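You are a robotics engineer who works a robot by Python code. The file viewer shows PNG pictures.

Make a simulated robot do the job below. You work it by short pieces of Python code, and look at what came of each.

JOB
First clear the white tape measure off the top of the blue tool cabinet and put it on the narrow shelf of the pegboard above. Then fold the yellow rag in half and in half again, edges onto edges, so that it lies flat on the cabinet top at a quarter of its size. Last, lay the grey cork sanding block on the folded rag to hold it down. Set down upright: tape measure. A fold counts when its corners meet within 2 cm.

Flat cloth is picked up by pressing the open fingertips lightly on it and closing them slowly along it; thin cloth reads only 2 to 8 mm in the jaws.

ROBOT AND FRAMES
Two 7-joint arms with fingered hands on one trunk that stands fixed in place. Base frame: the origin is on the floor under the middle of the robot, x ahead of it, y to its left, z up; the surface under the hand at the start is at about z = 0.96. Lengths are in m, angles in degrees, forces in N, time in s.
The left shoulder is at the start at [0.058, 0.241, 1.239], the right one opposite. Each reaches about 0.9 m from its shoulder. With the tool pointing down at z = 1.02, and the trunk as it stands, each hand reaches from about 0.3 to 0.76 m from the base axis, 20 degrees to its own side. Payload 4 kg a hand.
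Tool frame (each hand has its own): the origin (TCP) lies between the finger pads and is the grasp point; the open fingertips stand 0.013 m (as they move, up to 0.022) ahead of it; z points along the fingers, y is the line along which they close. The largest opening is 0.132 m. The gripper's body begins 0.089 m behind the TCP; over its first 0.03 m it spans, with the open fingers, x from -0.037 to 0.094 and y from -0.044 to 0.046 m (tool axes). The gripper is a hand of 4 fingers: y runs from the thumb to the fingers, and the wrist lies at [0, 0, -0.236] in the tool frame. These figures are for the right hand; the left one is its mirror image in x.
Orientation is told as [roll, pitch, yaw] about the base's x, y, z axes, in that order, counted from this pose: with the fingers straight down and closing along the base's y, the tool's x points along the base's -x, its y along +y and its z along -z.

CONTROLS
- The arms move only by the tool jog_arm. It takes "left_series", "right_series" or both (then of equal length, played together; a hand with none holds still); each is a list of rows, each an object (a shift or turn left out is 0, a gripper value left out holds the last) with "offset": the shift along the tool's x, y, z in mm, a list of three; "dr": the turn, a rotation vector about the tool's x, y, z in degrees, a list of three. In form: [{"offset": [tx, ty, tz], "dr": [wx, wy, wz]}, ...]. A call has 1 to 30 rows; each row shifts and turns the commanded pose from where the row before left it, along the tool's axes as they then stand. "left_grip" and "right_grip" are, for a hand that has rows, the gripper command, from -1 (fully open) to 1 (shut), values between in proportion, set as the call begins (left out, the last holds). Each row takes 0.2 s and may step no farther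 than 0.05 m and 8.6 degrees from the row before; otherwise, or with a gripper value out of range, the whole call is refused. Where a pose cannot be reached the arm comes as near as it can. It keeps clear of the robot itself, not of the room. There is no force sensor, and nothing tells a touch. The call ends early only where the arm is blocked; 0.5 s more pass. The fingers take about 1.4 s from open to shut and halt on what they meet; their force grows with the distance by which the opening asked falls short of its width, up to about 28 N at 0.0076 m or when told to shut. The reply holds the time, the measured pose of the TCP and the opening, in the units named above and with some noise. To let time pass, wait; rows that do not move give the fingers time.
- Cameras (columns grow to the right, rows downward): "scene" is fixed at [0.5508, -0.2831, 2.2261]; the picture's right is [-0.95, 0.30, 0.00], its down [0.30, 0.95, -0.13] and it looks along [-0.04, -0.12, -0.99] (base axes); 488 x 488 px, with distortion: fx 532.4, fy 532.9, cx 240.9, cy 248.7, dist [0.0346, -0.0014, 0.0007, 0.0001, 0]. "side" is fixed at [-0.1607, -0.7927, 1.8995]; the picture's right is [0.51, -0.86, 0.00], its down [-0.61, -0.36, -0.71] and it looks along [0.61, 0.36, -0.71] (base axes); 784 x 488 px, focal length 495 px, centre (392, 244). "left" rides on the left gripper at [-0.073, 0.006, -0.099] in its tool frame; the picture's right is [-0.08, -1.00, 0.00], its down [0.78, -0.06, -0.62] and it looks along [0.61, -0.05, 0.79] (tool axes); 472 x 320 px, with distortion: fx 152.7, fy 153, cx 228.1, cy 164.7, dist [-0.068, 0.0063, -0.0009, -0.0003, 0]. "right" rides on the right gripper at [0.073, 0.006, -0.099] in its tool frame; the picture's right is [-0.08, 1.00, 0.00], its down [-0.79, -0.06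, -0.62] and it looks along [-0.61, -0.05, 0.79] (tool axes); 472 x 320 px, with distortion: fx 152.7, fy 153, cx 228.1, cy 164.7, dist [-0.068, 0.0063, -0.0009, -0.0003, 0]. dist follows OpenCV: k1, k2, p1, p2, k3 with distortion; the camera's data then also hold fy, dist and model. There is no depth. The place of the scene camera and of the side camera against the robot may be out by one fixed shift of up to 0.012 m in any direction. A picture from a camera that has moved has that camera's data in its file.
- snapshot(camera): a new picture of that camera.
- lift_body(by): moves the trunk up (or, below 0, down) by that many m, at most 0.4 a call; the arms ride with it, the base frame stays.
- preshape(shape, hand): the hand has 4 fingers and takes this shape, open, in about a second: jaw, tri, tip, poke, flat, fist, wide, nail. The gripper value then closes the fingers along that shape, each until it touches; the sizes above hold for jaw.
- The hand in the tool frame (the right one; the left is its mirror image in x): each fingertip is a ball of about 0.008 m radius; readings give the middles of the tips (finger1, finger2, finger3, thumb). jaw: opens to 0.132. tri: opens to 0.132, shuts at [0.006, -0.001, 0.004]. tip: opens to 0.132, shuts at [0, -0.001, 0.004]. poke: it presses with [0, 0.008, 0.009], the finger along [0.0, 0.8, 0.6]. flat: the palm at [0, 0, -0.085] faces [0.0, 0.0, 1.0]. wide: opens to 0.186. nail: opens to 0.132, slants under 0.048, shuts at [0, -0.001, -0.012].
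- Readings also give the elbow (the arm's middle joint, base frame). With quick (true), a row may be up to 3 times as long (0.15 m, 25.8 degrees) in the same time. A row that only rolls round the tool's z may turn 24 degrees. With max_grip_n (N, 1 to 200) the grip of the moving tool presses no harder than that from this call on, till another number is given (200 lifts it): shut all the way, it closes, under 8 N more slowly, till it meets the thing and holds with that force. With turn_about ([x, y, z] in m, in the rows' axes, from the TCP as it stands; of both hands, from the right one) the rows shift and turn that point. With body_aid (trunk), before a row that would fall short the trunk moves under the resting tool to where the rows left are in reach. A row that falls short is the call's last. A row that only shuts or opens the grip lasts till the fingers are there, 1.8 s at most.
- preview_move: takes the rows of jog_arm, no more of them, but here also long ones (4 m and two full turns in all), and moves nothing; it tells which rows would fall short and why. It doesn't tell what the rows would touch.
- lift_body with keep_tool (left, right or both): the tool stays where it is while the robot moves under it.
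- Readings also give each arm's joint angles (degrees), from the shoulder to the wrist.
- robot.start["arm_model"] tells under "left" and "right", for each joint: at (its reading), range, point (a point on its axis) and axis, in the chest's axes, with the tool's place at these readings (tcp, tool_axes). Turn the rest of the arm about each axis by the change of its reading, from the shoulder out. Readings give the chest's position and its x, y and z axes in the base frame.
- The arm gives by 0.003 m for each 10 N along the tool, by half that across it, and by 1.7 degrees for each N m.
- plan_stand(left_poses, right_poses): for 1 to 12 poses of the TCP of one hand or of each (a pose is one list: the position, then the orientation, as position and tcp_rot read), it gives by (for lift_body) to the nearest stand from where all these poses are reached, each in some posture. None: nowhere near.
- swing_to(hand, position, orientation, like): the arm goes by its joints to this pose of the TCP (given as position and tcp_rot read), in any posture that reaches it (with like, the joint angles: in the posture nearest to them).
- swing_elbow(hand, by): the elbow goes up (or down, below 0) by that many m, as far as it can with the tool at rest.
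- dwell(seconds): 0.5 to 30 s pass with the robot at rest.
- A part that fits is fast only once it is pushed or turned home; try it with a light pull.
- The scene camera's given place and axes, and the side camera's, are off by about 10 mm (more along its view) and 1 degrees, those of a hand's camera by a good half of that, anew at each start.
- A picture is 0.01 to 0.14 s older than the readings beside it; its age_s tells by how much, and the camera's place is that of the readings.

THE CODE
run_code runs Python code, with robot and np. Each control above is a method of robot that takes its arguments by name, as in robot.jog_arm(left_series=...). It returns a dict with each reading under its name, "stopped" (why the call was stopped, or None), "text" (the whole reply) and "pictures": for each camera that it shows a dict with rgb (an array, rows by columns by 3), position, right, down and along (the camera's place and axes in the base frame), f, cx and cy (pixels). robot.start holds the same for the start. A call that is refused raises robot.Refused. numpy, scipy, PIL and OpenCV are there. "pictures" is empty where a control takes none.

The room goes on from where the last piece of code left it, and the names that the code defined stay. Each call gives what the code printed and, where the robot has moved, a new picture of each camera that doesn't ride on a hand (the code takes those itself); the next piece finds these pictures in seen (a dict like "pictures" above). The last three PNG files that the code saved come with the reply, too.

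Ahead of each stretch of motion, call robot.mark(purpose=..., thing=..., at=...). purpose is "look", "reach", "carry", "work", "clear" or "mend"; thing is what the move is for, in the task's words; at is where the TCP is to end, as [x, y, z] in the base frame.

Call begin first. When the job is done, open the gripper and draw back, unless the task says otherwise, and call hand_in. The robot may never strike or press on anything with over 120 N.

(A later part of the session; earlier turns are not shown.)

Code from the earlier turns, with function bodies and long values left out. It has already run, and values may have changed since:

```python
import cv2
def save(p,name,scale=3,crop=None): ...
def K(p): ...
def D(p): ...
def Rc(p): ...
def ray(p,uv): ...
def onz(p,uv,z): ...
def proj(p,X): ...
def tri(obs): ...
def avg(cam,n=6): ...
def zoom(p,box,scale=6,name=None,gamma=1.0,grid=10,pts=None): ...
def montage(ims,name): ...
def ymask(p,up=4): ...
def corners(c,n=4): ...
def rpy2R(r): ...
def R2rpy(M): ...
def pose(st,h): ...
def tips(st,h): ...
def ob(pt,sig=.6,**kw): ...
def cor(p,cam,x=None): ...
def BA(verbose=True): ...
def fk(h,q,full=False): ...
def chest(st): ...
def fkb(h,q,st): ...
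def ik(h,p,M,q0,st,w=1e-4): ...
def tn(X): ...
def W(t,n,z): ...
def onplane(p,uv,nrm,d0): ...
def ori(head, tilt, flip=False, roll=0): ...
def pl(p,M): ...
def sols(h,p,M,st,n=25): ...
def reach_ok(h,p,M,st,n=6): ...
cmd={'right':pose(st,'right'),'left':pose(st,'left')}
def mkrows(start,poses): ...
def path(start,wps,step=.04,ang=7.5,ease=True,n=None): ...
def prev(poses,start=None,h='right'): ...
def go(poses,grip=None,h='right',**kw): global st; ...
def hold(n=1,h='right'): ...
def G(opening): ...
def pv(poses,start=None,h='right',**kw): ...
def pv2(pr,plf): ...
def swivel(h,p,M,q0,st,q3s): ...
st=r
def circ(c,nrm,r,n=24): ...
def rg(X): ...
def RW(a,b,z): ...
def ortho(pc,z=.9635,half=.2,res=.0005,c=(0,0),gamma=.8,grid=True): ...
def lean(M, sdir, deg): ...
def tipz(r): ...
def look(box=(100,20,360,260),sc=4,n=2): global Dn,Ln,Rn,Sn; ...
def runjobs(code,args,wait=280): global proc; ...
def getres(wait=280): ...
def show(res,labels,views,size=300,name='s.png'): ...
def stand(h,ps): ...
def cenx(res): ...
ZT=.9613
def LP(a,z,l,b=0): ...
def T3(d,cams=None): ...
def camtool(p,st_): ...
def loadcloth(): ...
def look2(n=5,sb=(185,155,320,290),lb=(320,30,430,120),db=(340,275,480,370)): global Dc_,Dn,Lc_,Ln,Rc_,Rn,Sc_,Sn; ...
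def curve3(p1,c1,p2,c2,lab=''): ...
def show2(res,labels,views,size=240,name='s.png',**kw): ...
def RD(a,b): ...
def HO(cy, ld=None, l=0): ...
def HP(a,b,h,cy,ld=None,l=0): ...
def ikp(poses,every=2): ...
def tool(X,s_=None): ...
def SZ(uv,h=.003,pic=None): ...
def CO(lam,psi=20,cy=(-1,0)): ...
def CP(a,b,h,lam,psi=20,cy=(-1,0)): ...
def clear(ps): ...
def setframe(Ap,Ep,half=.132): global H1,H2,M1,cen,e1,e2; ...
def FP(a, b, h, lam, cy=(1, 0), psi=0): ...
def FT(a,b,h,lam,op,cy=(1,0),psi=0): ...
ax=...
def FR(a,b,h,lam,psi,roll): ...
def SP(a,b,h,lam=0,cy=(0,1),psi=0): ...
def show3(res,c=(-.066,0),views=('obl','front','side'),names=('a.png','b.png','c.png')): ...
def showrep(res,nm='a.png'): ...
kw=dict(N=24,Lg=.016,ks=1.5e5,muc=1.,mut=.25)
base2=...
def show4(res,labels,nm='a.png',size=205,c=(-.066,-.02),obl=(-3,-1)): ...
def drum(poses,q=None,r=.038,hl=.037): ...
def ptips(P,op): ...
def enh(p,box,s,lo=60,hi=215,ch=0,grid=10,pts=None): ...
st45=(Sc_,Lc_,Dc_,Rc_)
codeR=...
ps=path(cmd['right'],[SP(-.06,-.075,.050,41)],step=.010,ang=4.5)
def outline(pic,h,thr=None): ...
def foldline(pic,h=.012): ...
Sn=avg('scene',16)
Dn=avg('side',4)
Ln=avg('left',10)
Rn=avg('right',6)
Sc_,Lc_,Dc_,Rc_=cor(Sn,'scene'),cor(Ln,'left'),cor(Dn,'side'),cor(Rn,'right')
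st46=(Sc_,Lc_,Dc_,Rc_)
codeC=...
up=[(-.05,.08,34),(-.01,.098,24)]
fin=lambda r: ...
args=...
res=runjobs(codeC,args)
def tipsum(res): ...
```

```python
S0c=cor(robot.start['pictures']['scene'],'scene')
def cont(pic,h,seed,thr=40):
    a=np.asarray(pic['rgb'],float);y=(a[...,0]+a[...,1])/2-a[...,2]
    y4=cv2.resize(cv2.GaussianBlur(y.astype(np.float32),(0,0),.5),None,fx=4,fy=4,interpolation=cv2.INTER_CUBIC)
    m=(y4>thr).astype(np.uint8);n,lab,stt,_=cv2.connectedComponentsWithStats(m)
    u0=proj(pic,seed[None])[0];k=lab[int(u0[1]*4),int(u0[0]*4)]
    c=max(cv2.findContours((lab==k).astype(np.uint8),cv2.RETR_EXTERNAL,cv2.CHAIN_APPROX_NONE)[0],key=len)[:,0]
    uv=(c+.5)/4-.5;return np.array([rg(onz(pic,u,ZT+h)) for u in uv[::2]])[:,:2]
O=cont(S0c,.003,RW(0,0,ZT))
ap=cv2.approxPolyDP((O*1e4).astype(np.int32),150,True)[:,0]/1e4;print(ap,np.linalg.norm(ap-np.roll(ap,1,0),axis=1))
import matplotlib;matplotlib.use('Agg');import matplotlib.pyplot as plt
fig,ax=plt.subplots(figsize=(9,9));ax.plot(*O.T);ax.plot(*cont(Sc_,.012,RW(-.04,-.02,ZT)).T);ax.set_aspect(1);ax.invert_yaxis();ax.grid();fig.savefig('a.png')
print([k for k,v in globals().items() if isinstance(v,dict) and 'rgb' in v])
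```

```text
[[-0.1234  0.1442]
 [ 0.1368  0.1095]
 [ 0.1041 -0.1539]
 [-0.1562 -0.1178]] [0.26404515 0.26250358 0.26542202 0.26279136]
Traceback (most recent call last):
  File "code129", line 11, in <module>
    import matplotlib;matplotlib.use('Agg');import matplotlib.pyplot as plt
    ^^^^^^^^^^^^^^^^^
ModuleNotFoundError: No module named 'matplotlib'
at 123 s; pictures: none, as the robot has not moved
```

```python
codeD=base2+'''
def job(a):
    P=a;t=time.time();cl,h,ac=pickle.load(open(P['f'],'rb'));out=[];snap=lambda:out.append((cl.x.copy(),h.sph(h.p,h.R,h.g,h.ex)))
    o=-.0095;da=P['da'];be=P['be'];ze=P.get('z',.038);yw=P.get('yw',0)
    h.move([((ac,-.073+o,.051),HR(90,41,270))],.4);snap()
    ac+=da
    h.move([((ac,be+o,ze),HR(90+yw,43,270))],.5);h.move([],.15);snap()
    cl.pins=None;be+=o
    h.move([((ac,be+.002,ze+.004),None)],.4,g=.04,ex=0);h.move([],.3);snap()
    h.move([((ac,be-.02,.038),HR(90+yw,30,270)),((ac,-.15,.036),HR(90+yw,25,270))],.9);snap();h.move([((ac,-.17,.08),None)],.3);cl.run(.5);snap()
    return dict(T=cl.T,out=out,t=time.time()-t,I=cl.I)
'''
args=[dict(f='s1.pk',da=-.008,be=-.085),dict(f='s1.pk',da=-.018,be=-.085),dict(f='s1.pk',da=-.012,be=-.095),dict(f='s2.pk',da=-.012,be=-.085)]
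res=runjobs(codeD,args)
show4(res,[str((a['da'],a['be'])) for a in args],size=260,obl=(1,-1));tipsum(res)
```

```text
took 60 
(-0.008, -0.085) B-A [0, 0, 4] C-A [23, -28, 2] E-A [17, -15, 10] F2-F1 [11, -2, 28] maxh 45 t 29
(-0.018, -0.085) B-A [0, 0, 4] C-A [19, -28, 5] E-A [12, -13, 10] F2-F1 [4, -4, 32] maxh 46 t 30
(-0.012, -0.095) B-A [0, 0, 4] C-A [21, -29, 5] E-A [16, -13, 11] F2-F1 [-15, -1, 35] maxh 47 t 30
(-0.012, -0.085) B-A [0, 0, 4] C-A [23, -19, 6] E-A [17, 0, 12] F2-F1 [-9, 15, 44] maxh 54 t 25
--
0 len open/mid/tube [0.1231, 0.1251, 0.1188] A [-0.132 -0.122  0.002] F1 [-0.006 -0.126  0.013]
1 len open/mid/tube [0.1221, 0.1232, 0.1176] A [-0.147 -0.115  0.002] F1 [-0.021 -0.129  0.013]
2 len open/mid/tube [0.1217, 0.1239, 0.1189] A [-0.147 -0.115  0.002] F1 [-0.021 -0.128  0.013]
3 len open/mid/tube [0.1216, 0.1232, 0.1182] A [-0.147 -0.115  0.002] F1 [-0.021 -0.128  0.013]
4 len open/mid/tube [0.1209, 0.1224, 0.1179] A [-0.147 -0.115  0.002] F1 [-0.021 -0.128  0.013]
--
0 len open/mid/tube [0.1231, 0.1251, 0.1188] A [-0.132 -0.122  0.002] F1 [-0.006 -0.126  0.013]
1 len open/mid/tube [0.1207, 0.1221, 0.1166] A [-0.159 -0.109  0.002] F1 [-0.035 -0.131  0.013]
2 len open/mid/tube [0.1209, 0.1246, 0.1192] A [-0.159 -0.109  0.002] F1 [-0.034 -0.13   0.013]
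3 len open/mid/tube [0.1205, 0.1221, 0.1172] A [-0.158 -0.109  0.002] F1 [-0.034 -0.13   0.013]
4 len open/mid/tube [0.1209, 0.1219, 0.1166] A [-0.158 -0.109  0.002] F1 [-0.034 -0.13   0.013]
--
0 len open/mid/tube [0.1231, 0.1251, 0.1188] A [-0.132 -0.122  0.002] F1 [-0.006 -0.126  0.013]
1 len open/mid/tube [0.1196, 0.1214, 0.1164] A [-0.154 -0.116  0.002] F1 [-0.03  -0.139  0.013]
2 len open/mid/tube [0.1204, 0.1244, 0.119] A [-0.153 -0.116  0.002] F1 [-0.029 -0.138  0.013]
3 len open/mid/tube [0.1204, 0.1219, 0.1173] A [-0.153 -0.117  0.002] F1 [-0.029 -0.138  0.013]
4 len open/mid/tube [0.1207, 0.123, 0.1169] A [-0.153 -0.116  0.002] F1 [-0.028 -0.138  0.013]
--
0 len open/mid/tube [0.1232, 0.1285, 0.1282] A [-0.136 -0.122  0.002] F1 [-0.011 -0.135  0.015]
1 len open/mid/tube [0.1224, 0.1255, 0.1257] A [-0.152 -0.118  0.002] F1 [-0.028 -0.142  0.015]
2 len open/mid/tube [0.1242, 0.1312, 0.1322] A [-0.152 -0.117  0.002] F1 [-0.028 -0.141  0.015]
3 len open/mid/tube [0.1259, 0.1303, 0.1318] A [-0.152 -0.117  0.002] F1 [-0.027 -0.14   0.015]
4 len open/mid/tube [0.1263, 0.1303, 0.1315] A [-0.152 -0.117  0.002] F1 [-0.027 -0.141  0.015]
at 123 s; pictures: a.png
```

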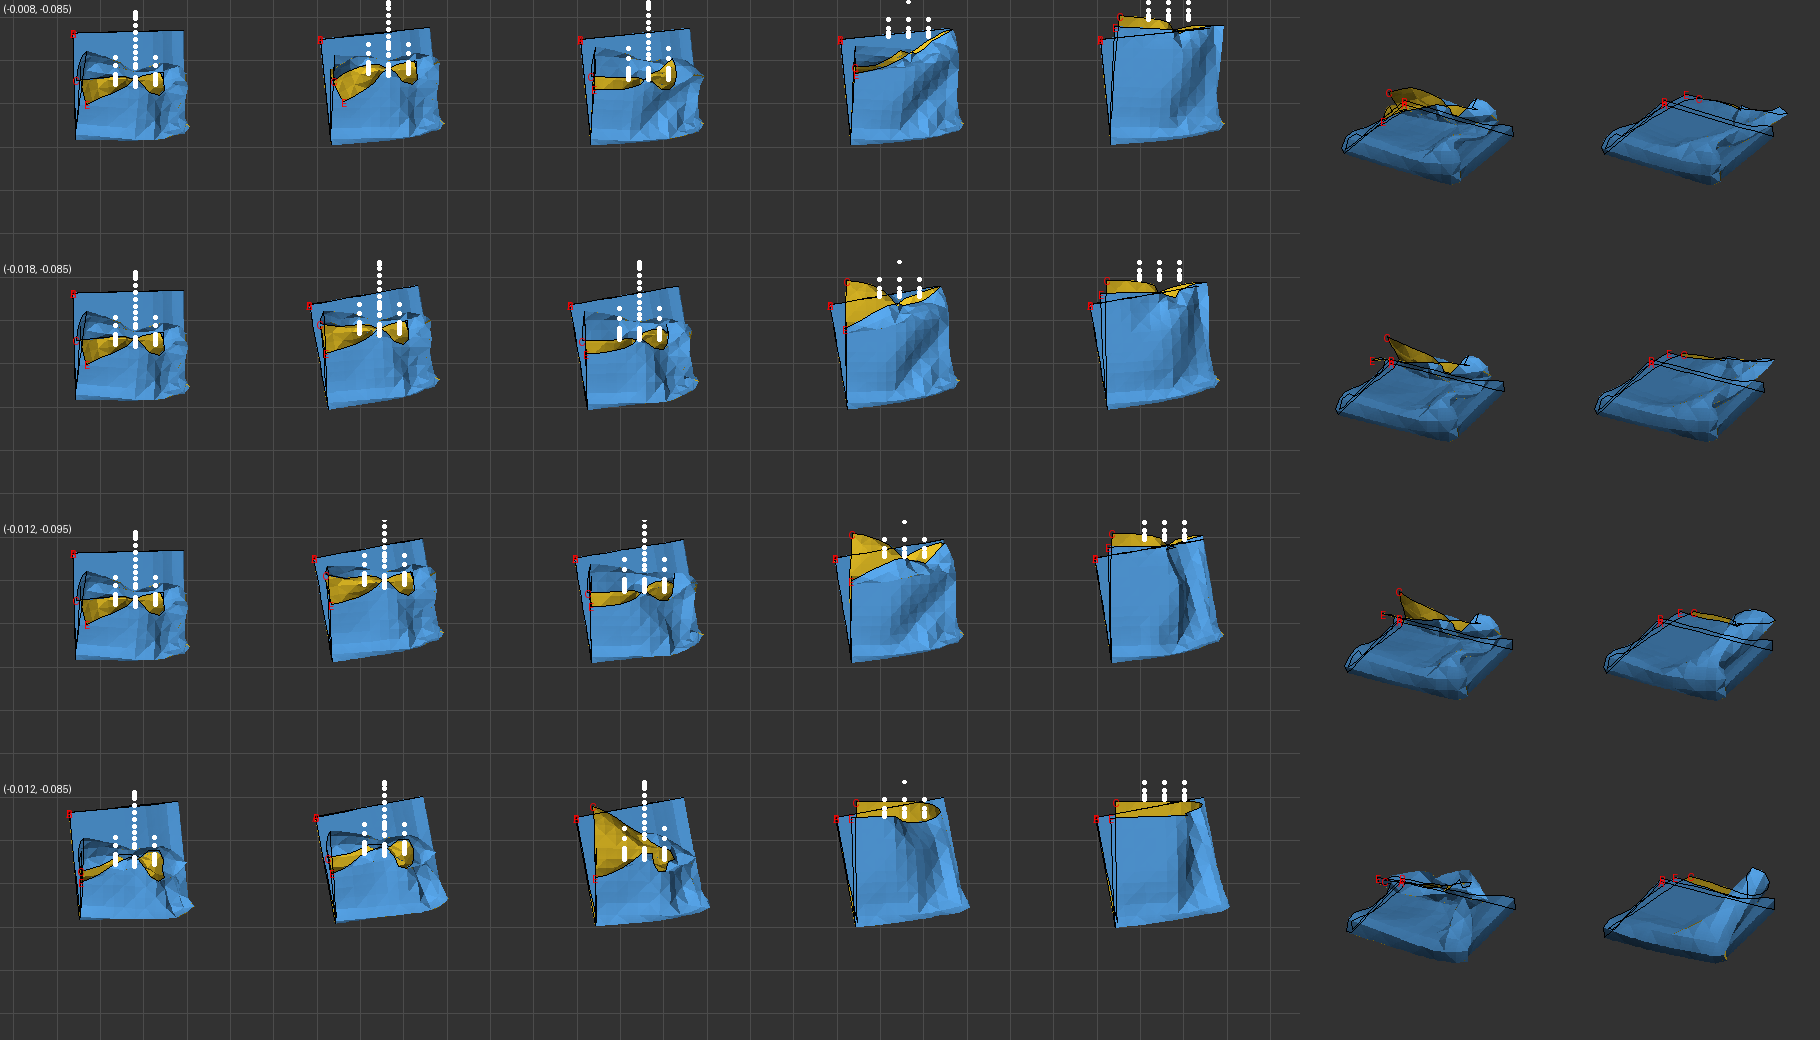

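```python
codeR2=codeR.replace("h.move([((ac,.086+o,.062),HR(90,2,270))],.6,ex=.003)","h.move([((ac,.086+o,.062),HR(90,2,270))],.6,ex=P['ex']*.8)").replace(".9,ex=.004)",".9,ex=P['ex'])").replace(".2,ex=.002);snap()",".2,ex=P['ex']*.4);snap()").replace("    pickle.dump((cl,h,ac)","    h.move([((ac,-.073+o,.051),HR(90,41,270))],.4);h.move([],.2);snap()\n    pickle.dump((cl,h,ac)")
args=[(kw,dict(f='s3.pk',ex=.011,L=.042)),(dict(kw,N=28,Lg=.014),dict(f='s4.pk',ex=.011,L=.042)),(dict(kw,mut=.45),dict(f='s5.pk',ex=.009,L=.039)),(dict(kw,N=28,Lg=.012,mut=.4,ks=5e4),dict(f='s6.pk',ex=.009,L=.042))]
res=runjobs(codeR2,args)
show4(res,['s3','s4','s5','s6'],size=260,obl=(-2,-1));tipsum(res)
for r_ in res:
    I=r_['I'];N=len(I);x=r_['out'][-1][0]+[0,.0095,0]
    print('open',(x[I[0,N//2-1:]]*1000).round().astype(int).tolist())
    print('tube',((x[I[N//2-1,N//2-2:]]+x[I[N//2,N//2-2:]])*500).round().astype(int).tolist())
```

```text
took 119 
s3 B-A [0, 0, 4] C-A [6, 60, 41] E-A [5, 64, 38] F2-F1 [-27, 62, 58] maxh 68 t 40
s4 B-A [0, 0, 4] C-A [14, 60, 27] E-A [15, 71, 16] F2-F1 [-22, 57, 56] maxh 66 t 61
s5 B-A [0, 0, 4] C-A [6, 47, 38] E-A [8, 71, 16] F2-F1 [-25, 49, 61] maxh 70 t 36
s6 B-A [0, 0, 4] C-A [4, 43, 37] E-A [12, 67, 16] F2-F1 [-24, 50, 60] maxh 68 t 58
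--
0 len open/mid/tube [0.265, 0.249, 0.264] A [-0.13  -0.124  0.002] F1 [-0.004 -0.124  0.013]
1 len open/mid/tube [0.1959, 0.1973, 0.2055] A [-0.13  -0.124  0.002] F1 [-0.004 -0.125  0.013]
2 len open/mid/tube [0.1375, 0.1402, 0.1378] A [-0.131 -0.124  0.002] F1 [-0.004 -0.125  0.013]
3 len open/mid/tube [0.1271, 0.1323, 0.125] A [-0.131 -0.124  0.002] F1 [-0.004 -0.126  0.013]
4 len open/mid/tube [0.1287, 0.1325, 0.121] A [-0.131 -0.124  0.002] F1 [-0.004 -0.126  0.013]
--
0 len open/mid/tube [0.2657, 0.2481, 0.2626] A [-0.13  -0.123  0.002] F1 [-0.003 -0.123  0.012]
1 len open/mid/tube [0.1937, 0.1963, 0.1999] A [-0.13  -0.123  0.002] F1 [-0.003 -0.123  0.012]
2 len open/mid/tube [0.1319, 0.1388, 0.1373] A [-0.131 -0.123  0.002] F1 [-0.004 -0.124  0.012]
3 len open/mid/tube [0.1257, 0.1322, 0.1249] A [-0.131 -0.123  0.002] F1 [-0.004 -0.124  0.012]
4 len open/mid/tube [0.1265, 0.1322, 0.1251] A [-0.131 -0.123  0.002] F1 [-0.004 -0.124  0.012]
--
0 len open/mid/tube [0.2663, 0.2518, 0.266] A [-0.13  -0.124  0.002] F1 [-0.004 -0.124  0.013]
1 len open/mid/tube [0.1995, 0.1978, 0.2052] A [-0.13  -0.124  0.002] F1 [-0.004 -0.124  0.013]
2 len open/mid/tube [0.1383, 0.1394, 0.1363] A [-0.13  -0.124  0.002] F1 [-0.004 -0.123  0.013]
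3 len open/mid/tube [0.1265, 0.1337, 0.1295] A [-0.13  -0.124  0.002] F1 [-0.004 -0.123  0.013]
4 len open/mid/tube [0.1279, 0.1339, 0.1298] A [-0.13  -0.124  0.002] F1 [-0.004 -0.123  0.013]
--
0 len open/mid/tube [0.2601, 0.2509, 0.263] A [-0.13  -0.123  0.002] F1 [-0.003 -0.123  0.012]
1 len open/mid/tube [0.2111, 0.1901, 0.2032] A [-0.13  -0.123  0.002] F1 [-0.003 -0.123  0.012]
2 len open/mid/tube [0.1297, 0.1363, 0.142] A [-0.13  -0.123  0.002] F1 [-0.003 -0.124  0.012]
3 len open/mid/tube [0.1238, 0.1316, 0.1308] A [-0.13  -0.123  0.002] F1 [-0.003 -0.124  0.012]
4 len open/mid/tube [0.1239, 0.1336, 0.1309] A [-0.13  -0.123  0.002] F1 [-0.003 -0.124  0.012]
open [[-129, 2, 6], [-129, 4, 17], [-128, -7, 19], [-128, -19, 17], [-127, -30, 15], [-127, -42, 14], [-126, -53, 14], [-125, -65, 14], [-124, -76, 15], [-124, -86, 21], [-126, -82, 32], [-126, -72, 37], [-126, -60, 40]]
tube [[-8, -11, 4], [-4, -10, 12], [-4, -10, 23], [-9, -13, 33], [-16, -15, 40], [-15, -26, 42], [-12, -36, 37], [-9, -46, 36], [-6, -58, 36], [-3, -68, 36], [-8, -66, 45], [-13, -62, 54], [-20, -61, 62], [-31, -64, 66]]
open [[-129, 4, 7], [-129, 3, 17], [-127, -5, 21], [-127, -15, 19], [-126, -24, 17], [-125, -34, 15], [-124, -44, 14], [-123, -54, 14], [-122, -64, 14], [-120, -74, 14], [-119, -83, 14], [-123, -80, 22], [-122, -70, 22], [-119, -61, 20], [-116, -51, 18]]
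tube [[-3, -12, 10], [-4, -7, 18], [-2, -3, 25], [-6, -8, 31], [-11, -12, 36], [-9, -21, 35], [-8, -31, 33], [-7, -41, 31], [-8, -51, 29], [-10, -60, 27], [-7, -67, 31], [-4, -75, 34], [-7, -73, 43], [-11, -71, 51], [-17, -69, 58], [-26, -68, 63]]
open [[-130, 3, 6], [-130, 4, 17], [-128, -7, 20], [-127, -18, 17], [-125, -29, 15], [-123, -41, 14], [-121, -52, 14], [-120, -64, 14], [-118, -75, 14], [-116, -87, 15], [-120, -76, 17], [-121, -65, 18], [-122, -53, 18]]
tube [[-6, -8, 7], [-10, 2, 6], [-6, 1, 14], [-2, -2, 23], [-3, -11, 29], [-6, -21, 34], [-9, -30, 39], [-8, -40, 44], [-8, -50, 49], [-8, -60, 54], [-9, -70, 59], [-9, -79, 64], [-17, -76, 70], [-28, -74, 68]]
open [[-130, 0, 10], [-128, -7, 16], [-125, -16, 18], [-123, -26, 16], [-120, -35, 14], [-117, -44, 14], [-114, -54, 14], [-112, -63, 14], [-109, -73, 14], [-106, -82, 14], [-104, -92, 14], [-107, -84, 18], [-111, -75, 18], [-115, -66, 18], [-118, -56, 18]]
tube [[-2, -7, 5], [-4, -1, 12], [-2, 4, 20], [-6, -2, 26], [-11, -6, 31], [-10, -16, 33], [-8, -25, 34], [-6, -35, 35], [-5, -45, 35], [-4, -54, 37], [-4, -64, 40], [-5, -72, 44], [-6, -81, 49], [-11, -79, 57], [-18, -76, 63], [-27, -74, 67]]
at 123 s; pictures: a.png
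```

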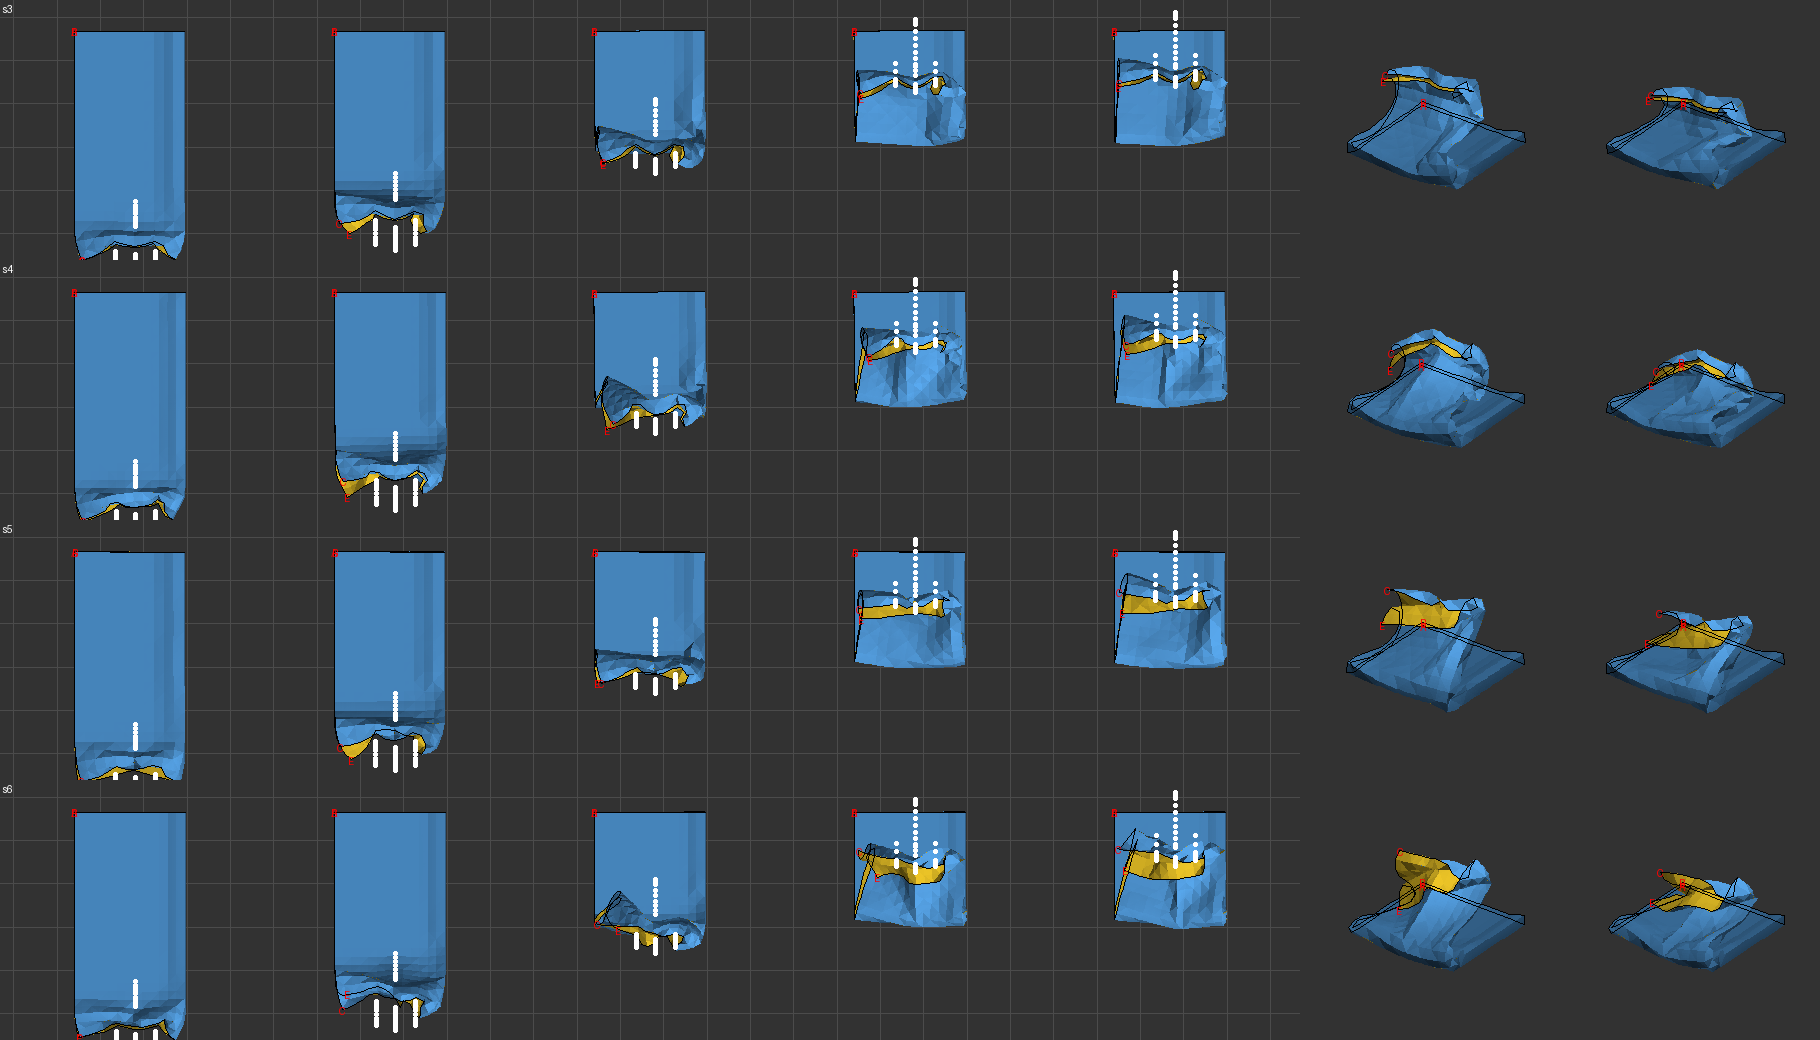

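```python
codeE=base2+'''
def job(a):
    P=a;t=time.time();cl,h,ac=pickle.load(open(P['f'],'rb'));out=[];snap=lambda:out.append((cl.x.copy(),h.sph(h.p,h.R,h.g,h.ex)))
    o=-.0095;W=lambda L:[((ac+da,b+o,z),HR(90+P.get('yw',0),l,270)) for da,b,z,l in L];snap()
    for L,T in P['st']: h.move(W(L),T);h.move([],.1);snap()
    ac,be,ze=h.p;cl.pins=None
    h.move([((ac,be+.002,ze+.004),None)],.4,g=.04,ex=0);h.move([],.2);snap()
    h.move([((ac,be-.02,.038),HR(90,30,270)),((ac,-.15,.036),HR(90,25,270))],.8);h.move([((ac,-.17,.08),None)],.25);cl.run(.4);snap()
    return dict(T=cl.T,out=out,t=time.time()-t,I=cl.I)
'''
direct=[([(0,-.088,.040,43)],.4)]
def steep(da,zt=.108): return [([(0,-.055,.082,35),(da*.6,-.02,zt-.004,25),(da,-.005,zt,22)],.9),([(da,-.04,.097,31),(da,-.07,.07,39),(da*.8,-.088,.04,43)],1.0)]
args=[dict(f=f,st=s) for f in('s3.pk','s5.pk','s4.pk') for s in(direct,steep(-.015))]
res=runjobs(codeE,args)
show4(res,[a['f']+str(len(a['st'])) for a in args],size=200,obl=(-2,-1));tipsum(res)
```

```text
took 121 
s3.pk1 B-A [0, 0, 4] C-A [14, -16, 4] E-A [1, 3, 10] F2-F1 [6, 4, 16] maxh 44 t 22
s3.pk2 B-A [0, 0, 4] C-A [-1, -12, 5] E-A [-13, 10, 10] F2-F1 [-8, -2, 13] maxh 44 t 35
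s5.pk1 B-A [0, 0, 4] C-A [26, -15, 11] E-A [11, 38, 16] F2-F1 [-4, 5, 30] maxh 43 t 22
s5.pk2 B-A [0, 0, 4] C-A [1, 1, 12] E-A [-4, 53, 19] F2-F1 [-19, 3, 41] maxh 55 t 33
s4.pk1 B-A [0, 0, 4] C-A [20, -17, 4] E-A [6, 0, 9] F2-F1 [10, 5, 16] maxh 40 t 36
s4.pk2 B-A [0, 0, 4] C-A [2, -9, 7] E-A [-14, 12, 5] F2-F1 [-14, -5, 15] maxh 40 t 52
--
0 len open/mid/tube [0.1287, 0.1325, 0.121] A [-0.131 -0.124  0.002] F1 [-0.004 -0.126  0.013]
1 len open/mid/tube [0.1261, 0.1271, 0.1197] A [-0.135 -0.124  0.002] F1 [-0.008 -0.13   0.013]
2 len open/mid/tube [0.1267, 0.1291, 0.121] A [-0.135 -0.124  0.002] F1 [-0.009 -0.13   0.013]
3 len open/mid/tube [0.1287, 0.1277, 0.1198] A [-0.135 -0.124  0.002] F1 [-0.009 -0.13   0.013]
--
0 len open/mid/tube [0.1287, 0.1325, 0.121] A [-0.131 -0.124  0.002] F1 [-0.004 -0.126  0.013]
1 len open/mid/tube [0.1444, 0.1423, 0.1379] A [-0.131 -0.124  0.002] F1 [-0.004 -0.126  0.013]
2 len open/mid/tube [0.1339, 0.1287, 0.118] A [-0.133 -0.125  0.002] F1 [-0.007 -0.128  0.013]
3 len open/mid/tube [0.1335, 0.1302, 0.119] A [-0.134 -0.124  0.002] F1 [-0.007 -0.128  0.013]
4 len open/mid/tube [0.1359, 0.1292, 0.1183] A [-0.133 -0.124  0.002] F1 [-0.007 -0.128  0.013]
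--
0 len open/mid/tube [0.1279, 0.1339, 0.1298] A [-0.13  -0.124  0.002] F1 [-0.004 -0.123  0.013]
1 len open/mid/tube [0.1279, 0.129, 0.127] A [-0.13  -0.124  0.002] F1 [-0.004 -0.124  0.013]
2 len open/mid/tube [0.1288, 0.1324, 0.1292] A [-0.13  -0.124  0.002] F1 [-0.004 -0.124  0.013]
3 len open/mid/tube [0.1224, 0.1236, 0.1266] A [-0.13  -0.124  0.002] F1 [-0.004 -0.124  0.013]
--
0 len open/mid/tube [0.1279, 0.1339, 0.1298] A [-0.13  -0.124  0.002] F1 [-0.004 -0.123  0.013]
1 len open/mid/tube [0.1468, 0.1416, 0.1343] A [-0.13  -0.124  0.002] F1 [-0.004 -0.123  0.013]
2 len open/mid/tube [0.1334, 0.1288, 0.1246] A [-0.13  -0.124  0.002] F1 [-0.004 -0.124  0.013]
3 len open/mid/tube [0.135, 0.1335, 0.1274] A [-0.13  -0.124  0.002] F1 [-0.003 -0.123  0.013]
4 len open/mid/tube [0.1311, 0.1276, 0.1245] A [-0.13  -0.124  0.002] F1 [-0.004 -0.124  0.013]
--
0 len open/mid/tube [0.1265, 0.1322, 0.1251] A [-0.131 -0.123  0.002] F1 [-0.004 -0.124  0.012]
1 len open/mid/tube [0.1261, 0.1268, 0.1209] A [-0.137 -0.121  0.002] F1 [-0.01  -0.13   0.012]
2 len open/mid/tube [0.1259, 0.1287, 0.1262] A [-0.137 -0.121  0.002] F1 [-0.01  -0.13   0.012]
3 len open/mid/tube [0.1267, 0.1283, 0.124] A [-0.137 -0.121  0.002] F1 [-0.01  -0.13   0.012]
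--
0 len open/mid/tube [0.1265, 0.1322, 0.1251] A [-0.131 -0.123  0.002] F1 [-0.004 -0.124  0.012]
1 len open/mid/tube [0.1434, 0.1398, 0.1248] A [-0.131 -0.123  0.002] F1 [-0.004 -0.124  0.012]
2 len open/mid/tube [0.1345, 0.1265, 0.1153] A [-0.132 -0.123  0.002] F1 [-0.004 -0.125  0.012]
3 len open/mid/tube [0.1359, 0.1281, 0.1177] A [-0.132 -0.122  0.002] F1 [-0.004 -0.125  0.012]
4 len open/mid/tube [0.137, 0.1279, 0.1162] A [-0.132 -0.122  0.002] F1 [-0.005 -0.125  0.012]
at 123 s; pictures: a.png
```

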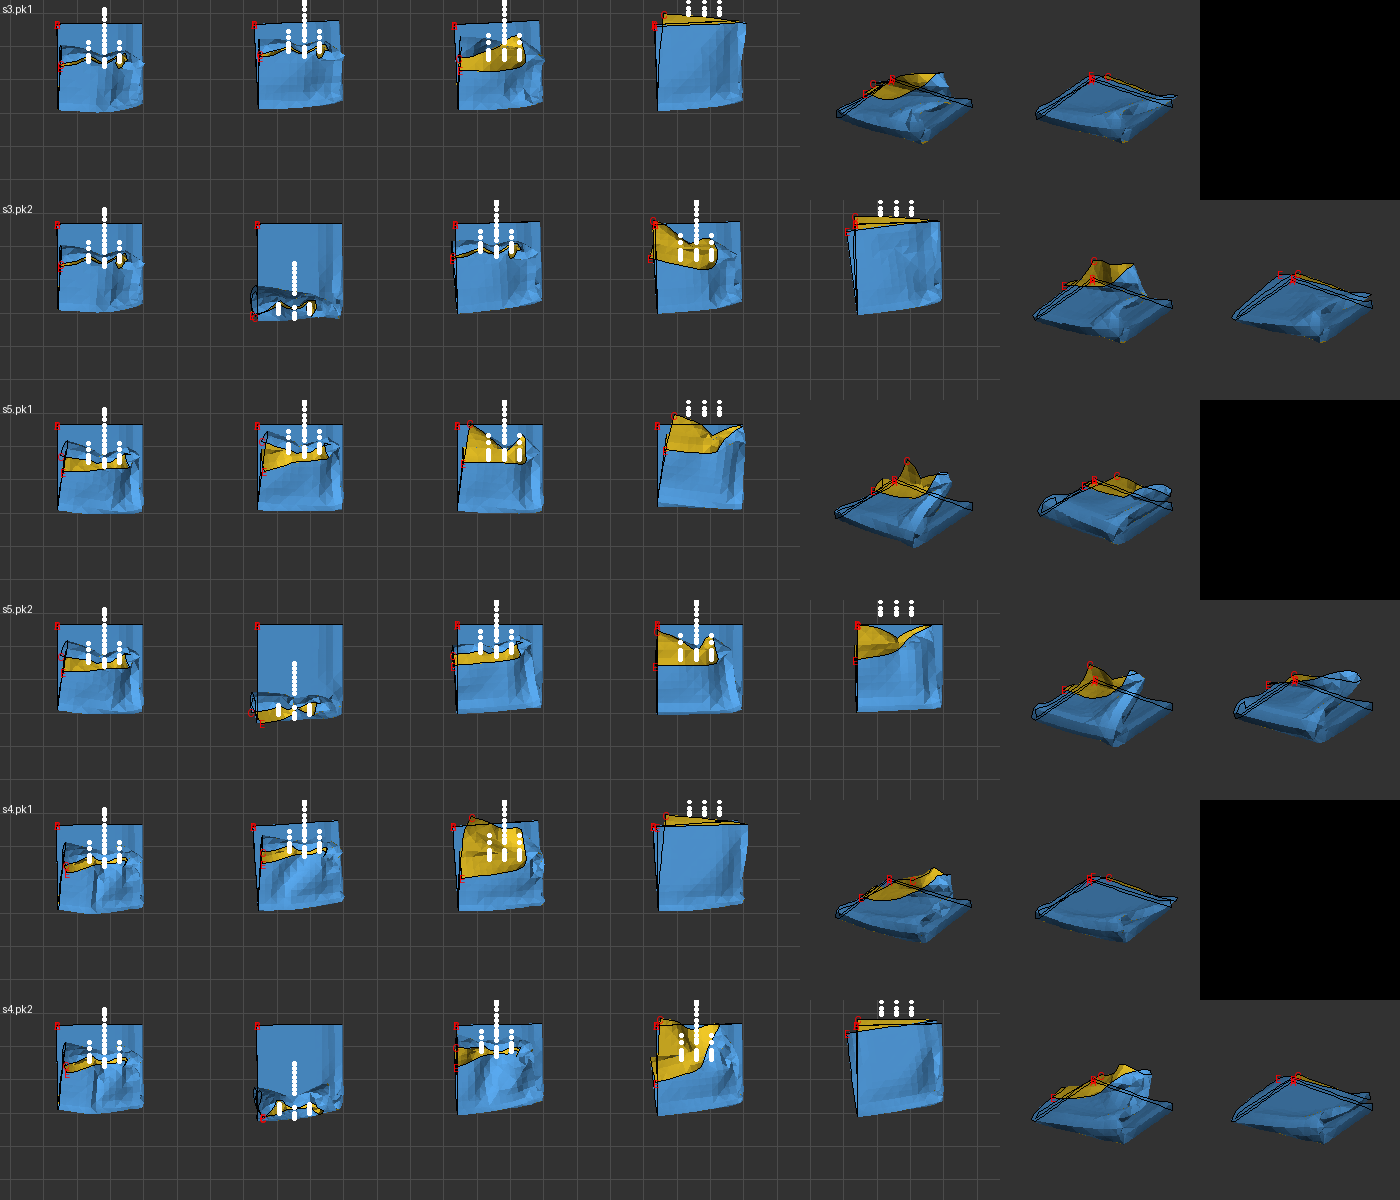

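```python
Pt=SP(-.069,-.012,.109,23)
robot.mark(purpose='mend',thing='yellow rag: second fold line short and askew on the open side',at=[float(x) for x in Pt[0]])
ps=path(cmd['right'],[SP(-.062,-.058,.081,35),SP(-.066,-.033,.101,28),Pt],step=.018,ang=5)
print(len(ps),pv(ps))
r=go(ps)
print((np.array(tipz(st))-[0,0,ZT]).round(4))
look2(sb=(215,175,335,295),lb=(315,50,415,135),db=(350,255,450,375))
zoom(Rn,(60,30,330,240),5,'c.png',gamma=.8,grid=10)
```

```text
8 every row is in reach
t 125.4 stopped None pos [ 0.4195 -0.4946  1.0707] err mm [0.3 0.2 0.4] rot err [ 0.  0. -0.] open 0.0076 q [117.2, 83.3, 71.9, 121.8, -105.8, -102.1, 107.2] elbow [0.1213, -0.5775, 1.2609] chest [0.0388, -0.0001, 1.2385]
[[-0.046  -0.0051  0.1082]
 [-0.0685  0.0024  0.1085]
 [-0.0917 -0.0031  0.1088]
 [-0.0688 -0.0207  0.1035]]
at 125 s; pictures: scene, side, a.png, b.png, c.png
```

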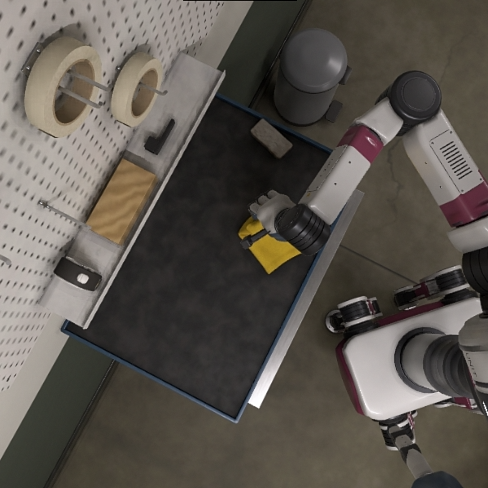

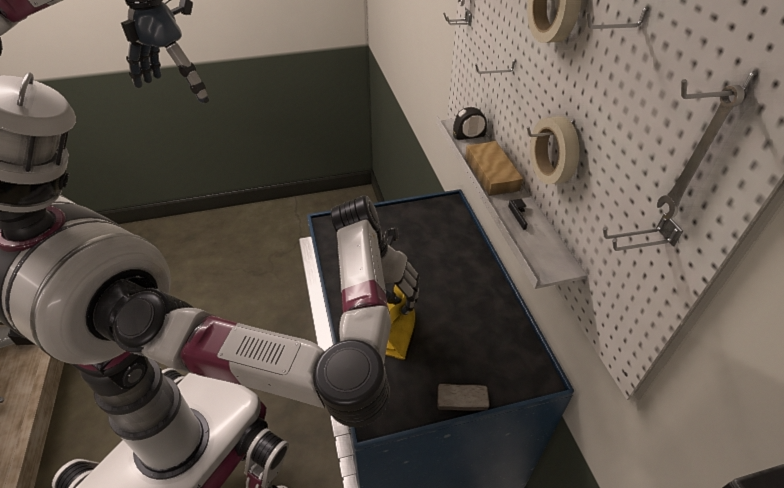

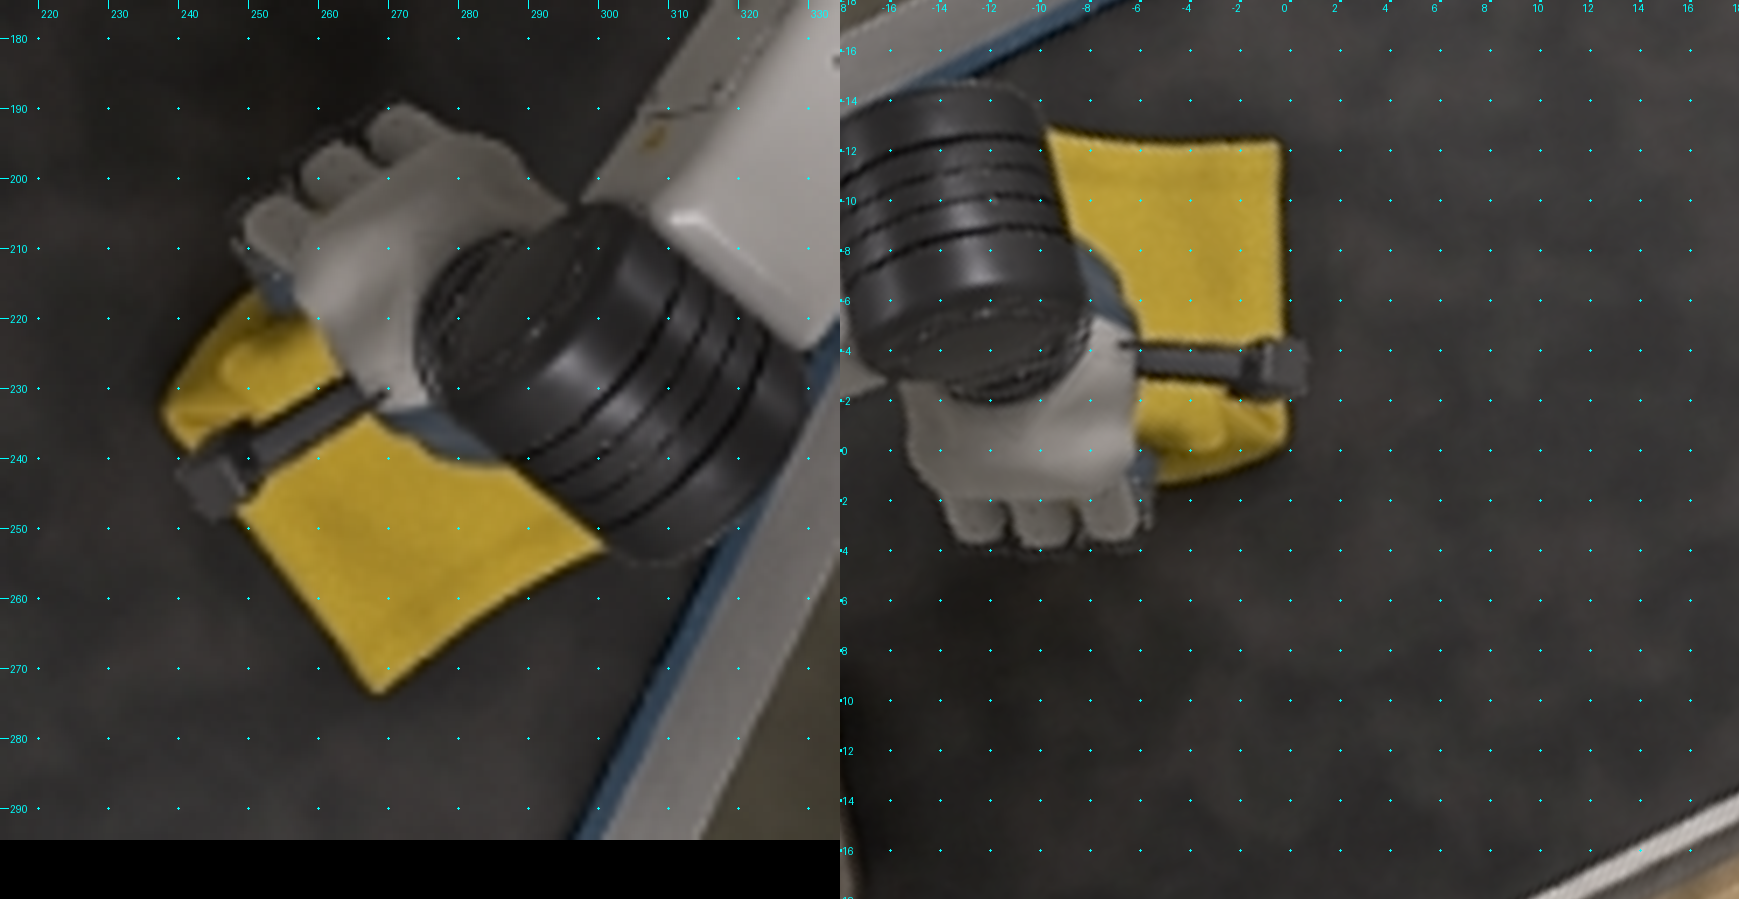

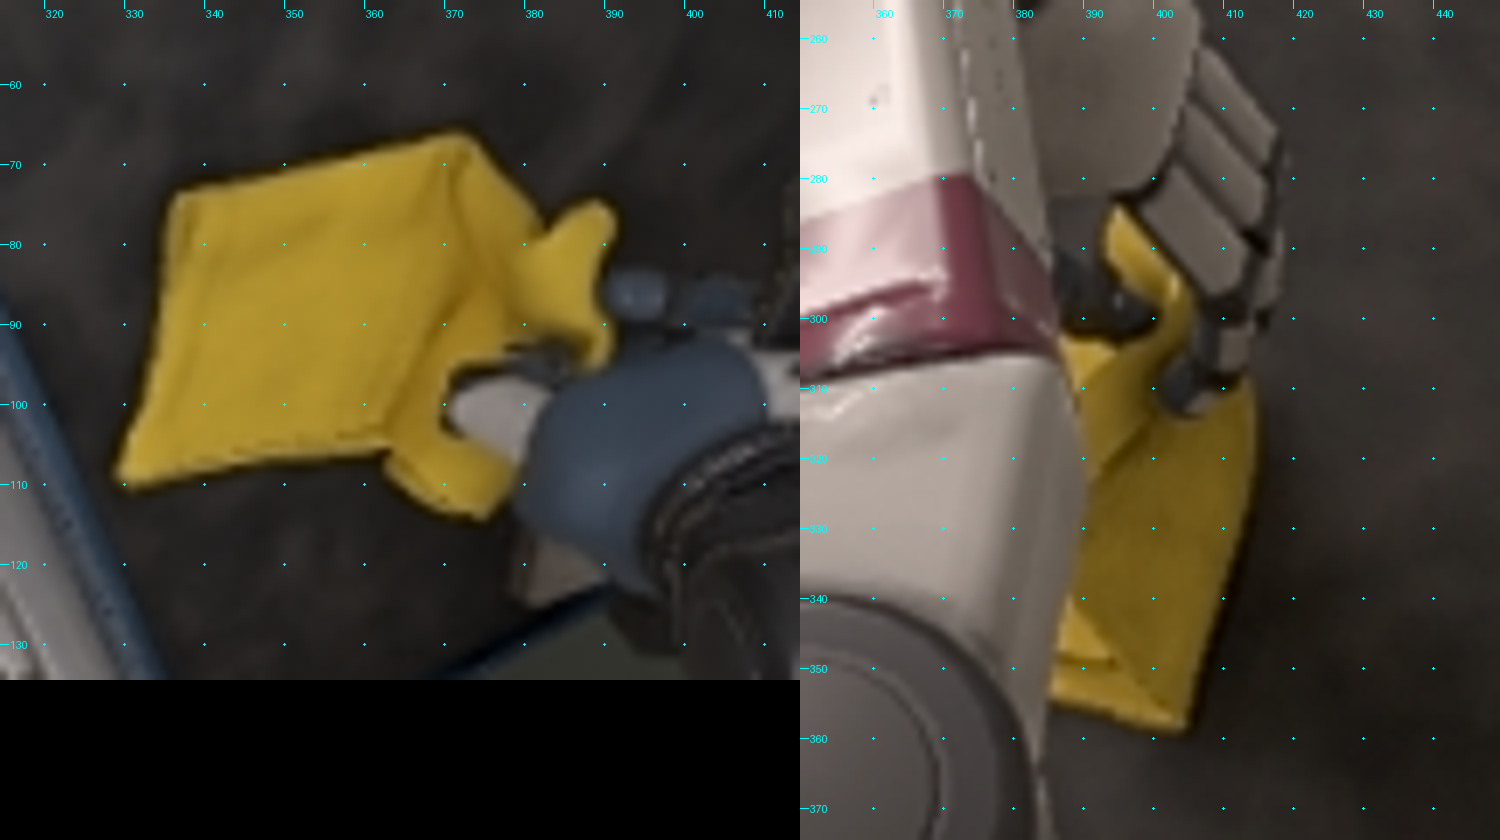

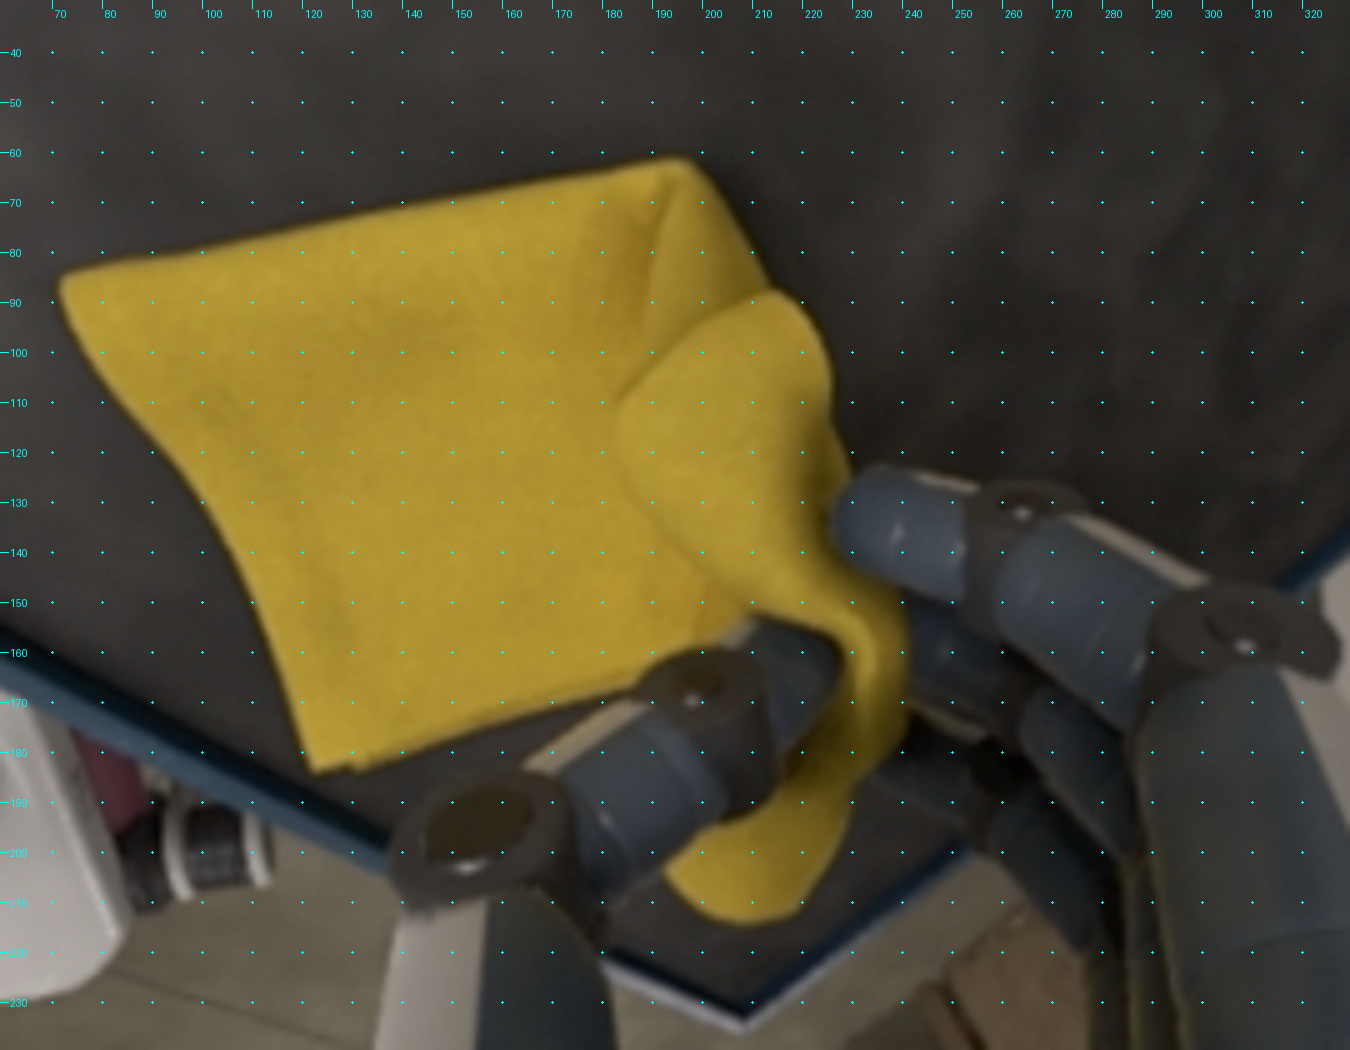

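```python
for uv in [(413,309),(414.7,316),(413,328),(409,340),(406,350),(404.8,358.5)]: print('D',uv,SZ(uv,.012,Dc_))
o=T3({'kink':((237.8,234),(372,66),None,(196,61.5))},(Sc_,Lc_,Dc_,Rc_))
print(foldline(Sc_))
for uv in [(412.5,309),(409,324),(404,342),(399.5,356)]: print('old',uv,SZ(uv,.012,st45[2]))
```

```text
D (413, 309) [-0.0116  0.0016  0.012 ]
D (414.7, 316) [-0.0305  0.0092  0.012 ]
D (413, 328) [-0.0641  0.0116  0.012 ]
D (409, 340) [-0.0974  0.009   0.012 ]
D (406, 350) [-0.124   0.0076  0.012 ]
D (404.8, 358.5) [-0.1453  0.0093  0.012 ]
kink [-0.0031 -0.0036  0.0064] [[0.2, -0.3], [-0.3, 0.6], [-0.1, -2.8]]
[(-0.06, -0.0043), (-0.04, 0.0107), (-0.02, 0.0053), (-0.01, 0.0013)]
old (412.5, 309) [-0.0119  0.0004  0.012 ]
old (409, 324) [-0.0553  0.0007  0.012 ]
old (404, 342) [-0.1049 -0.0007  0.012 ]
old (399.5, 356) [-0.1417 -0.0031  0.012 ]
at 125 s; pictures: none, as the robot has not moved
```

```python
Pend=SP(-.069,-.085,.040,43)
robot.mark(purpose='work',thing='yellow rag: second fold, far end onto near end',at=[float(x) for x in Pend[0]])
ps=path(cmd['right'],[SP(-.069,-.042,.096,31),SP(-.069,-.066,.072,38),SP(-.069,-.077,.052,41)],step=.016,ang=4.5)
print(len(ps),pv(ps))
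r=go(ps)
print((np.array(tipz(st))-[0,0,ZT]).round(4))
look2(sb=(215,175,335,295),lb=(315,50,405,135),db=(330,265,450,375))
zoom(Rn,(60,30,330,240),5,'c.png',gamma=.8,grid=10)
print(foldline(st46[0]));print(foldline(Sc_))
```

```text
8 every row is in reach
t 127.5 stopped None pos [ 0.3979 -0.433   1.0151] err mm [-1.3 -0.   1.8] rot err [ 0.1  0.3 -0.2] open 0.0063 q [106.0, 70.7, 64.8, 137.0, -122.9, -109.1, 136.0] elbow [0.1978, -0.5545, 1.2601] chest [0.0386, 0.0012, 1.2371]
[[-0.0475 -0.0703  0.0548]
 [-0.0703 -0.0621  0.0579]
 [-0.0932 -0.0686  0.0561]
 [-0.0705 -0.084   0.0456]]
[(-0.135, -0.0046), (-0.12, -0.0045), (-0.1, -0.0036), (-0.08, -0.0017), (-0.06, -0.0009), (-0.04, -0.0002), (-0.02, -0.0008), (-0.01, -0.0017)]
[(-0.135, 0.0007), (-0.12, -0.0001), (-0.1, 0.0002), (-0.08, 0.0007), (-0.06, 0.001), (-0.04, 0.0004), (-0.02, -0.0013), (-0.01, -0.0025)]
at 127 s; pictures: scene, side, a.png, b.png, c.png
```

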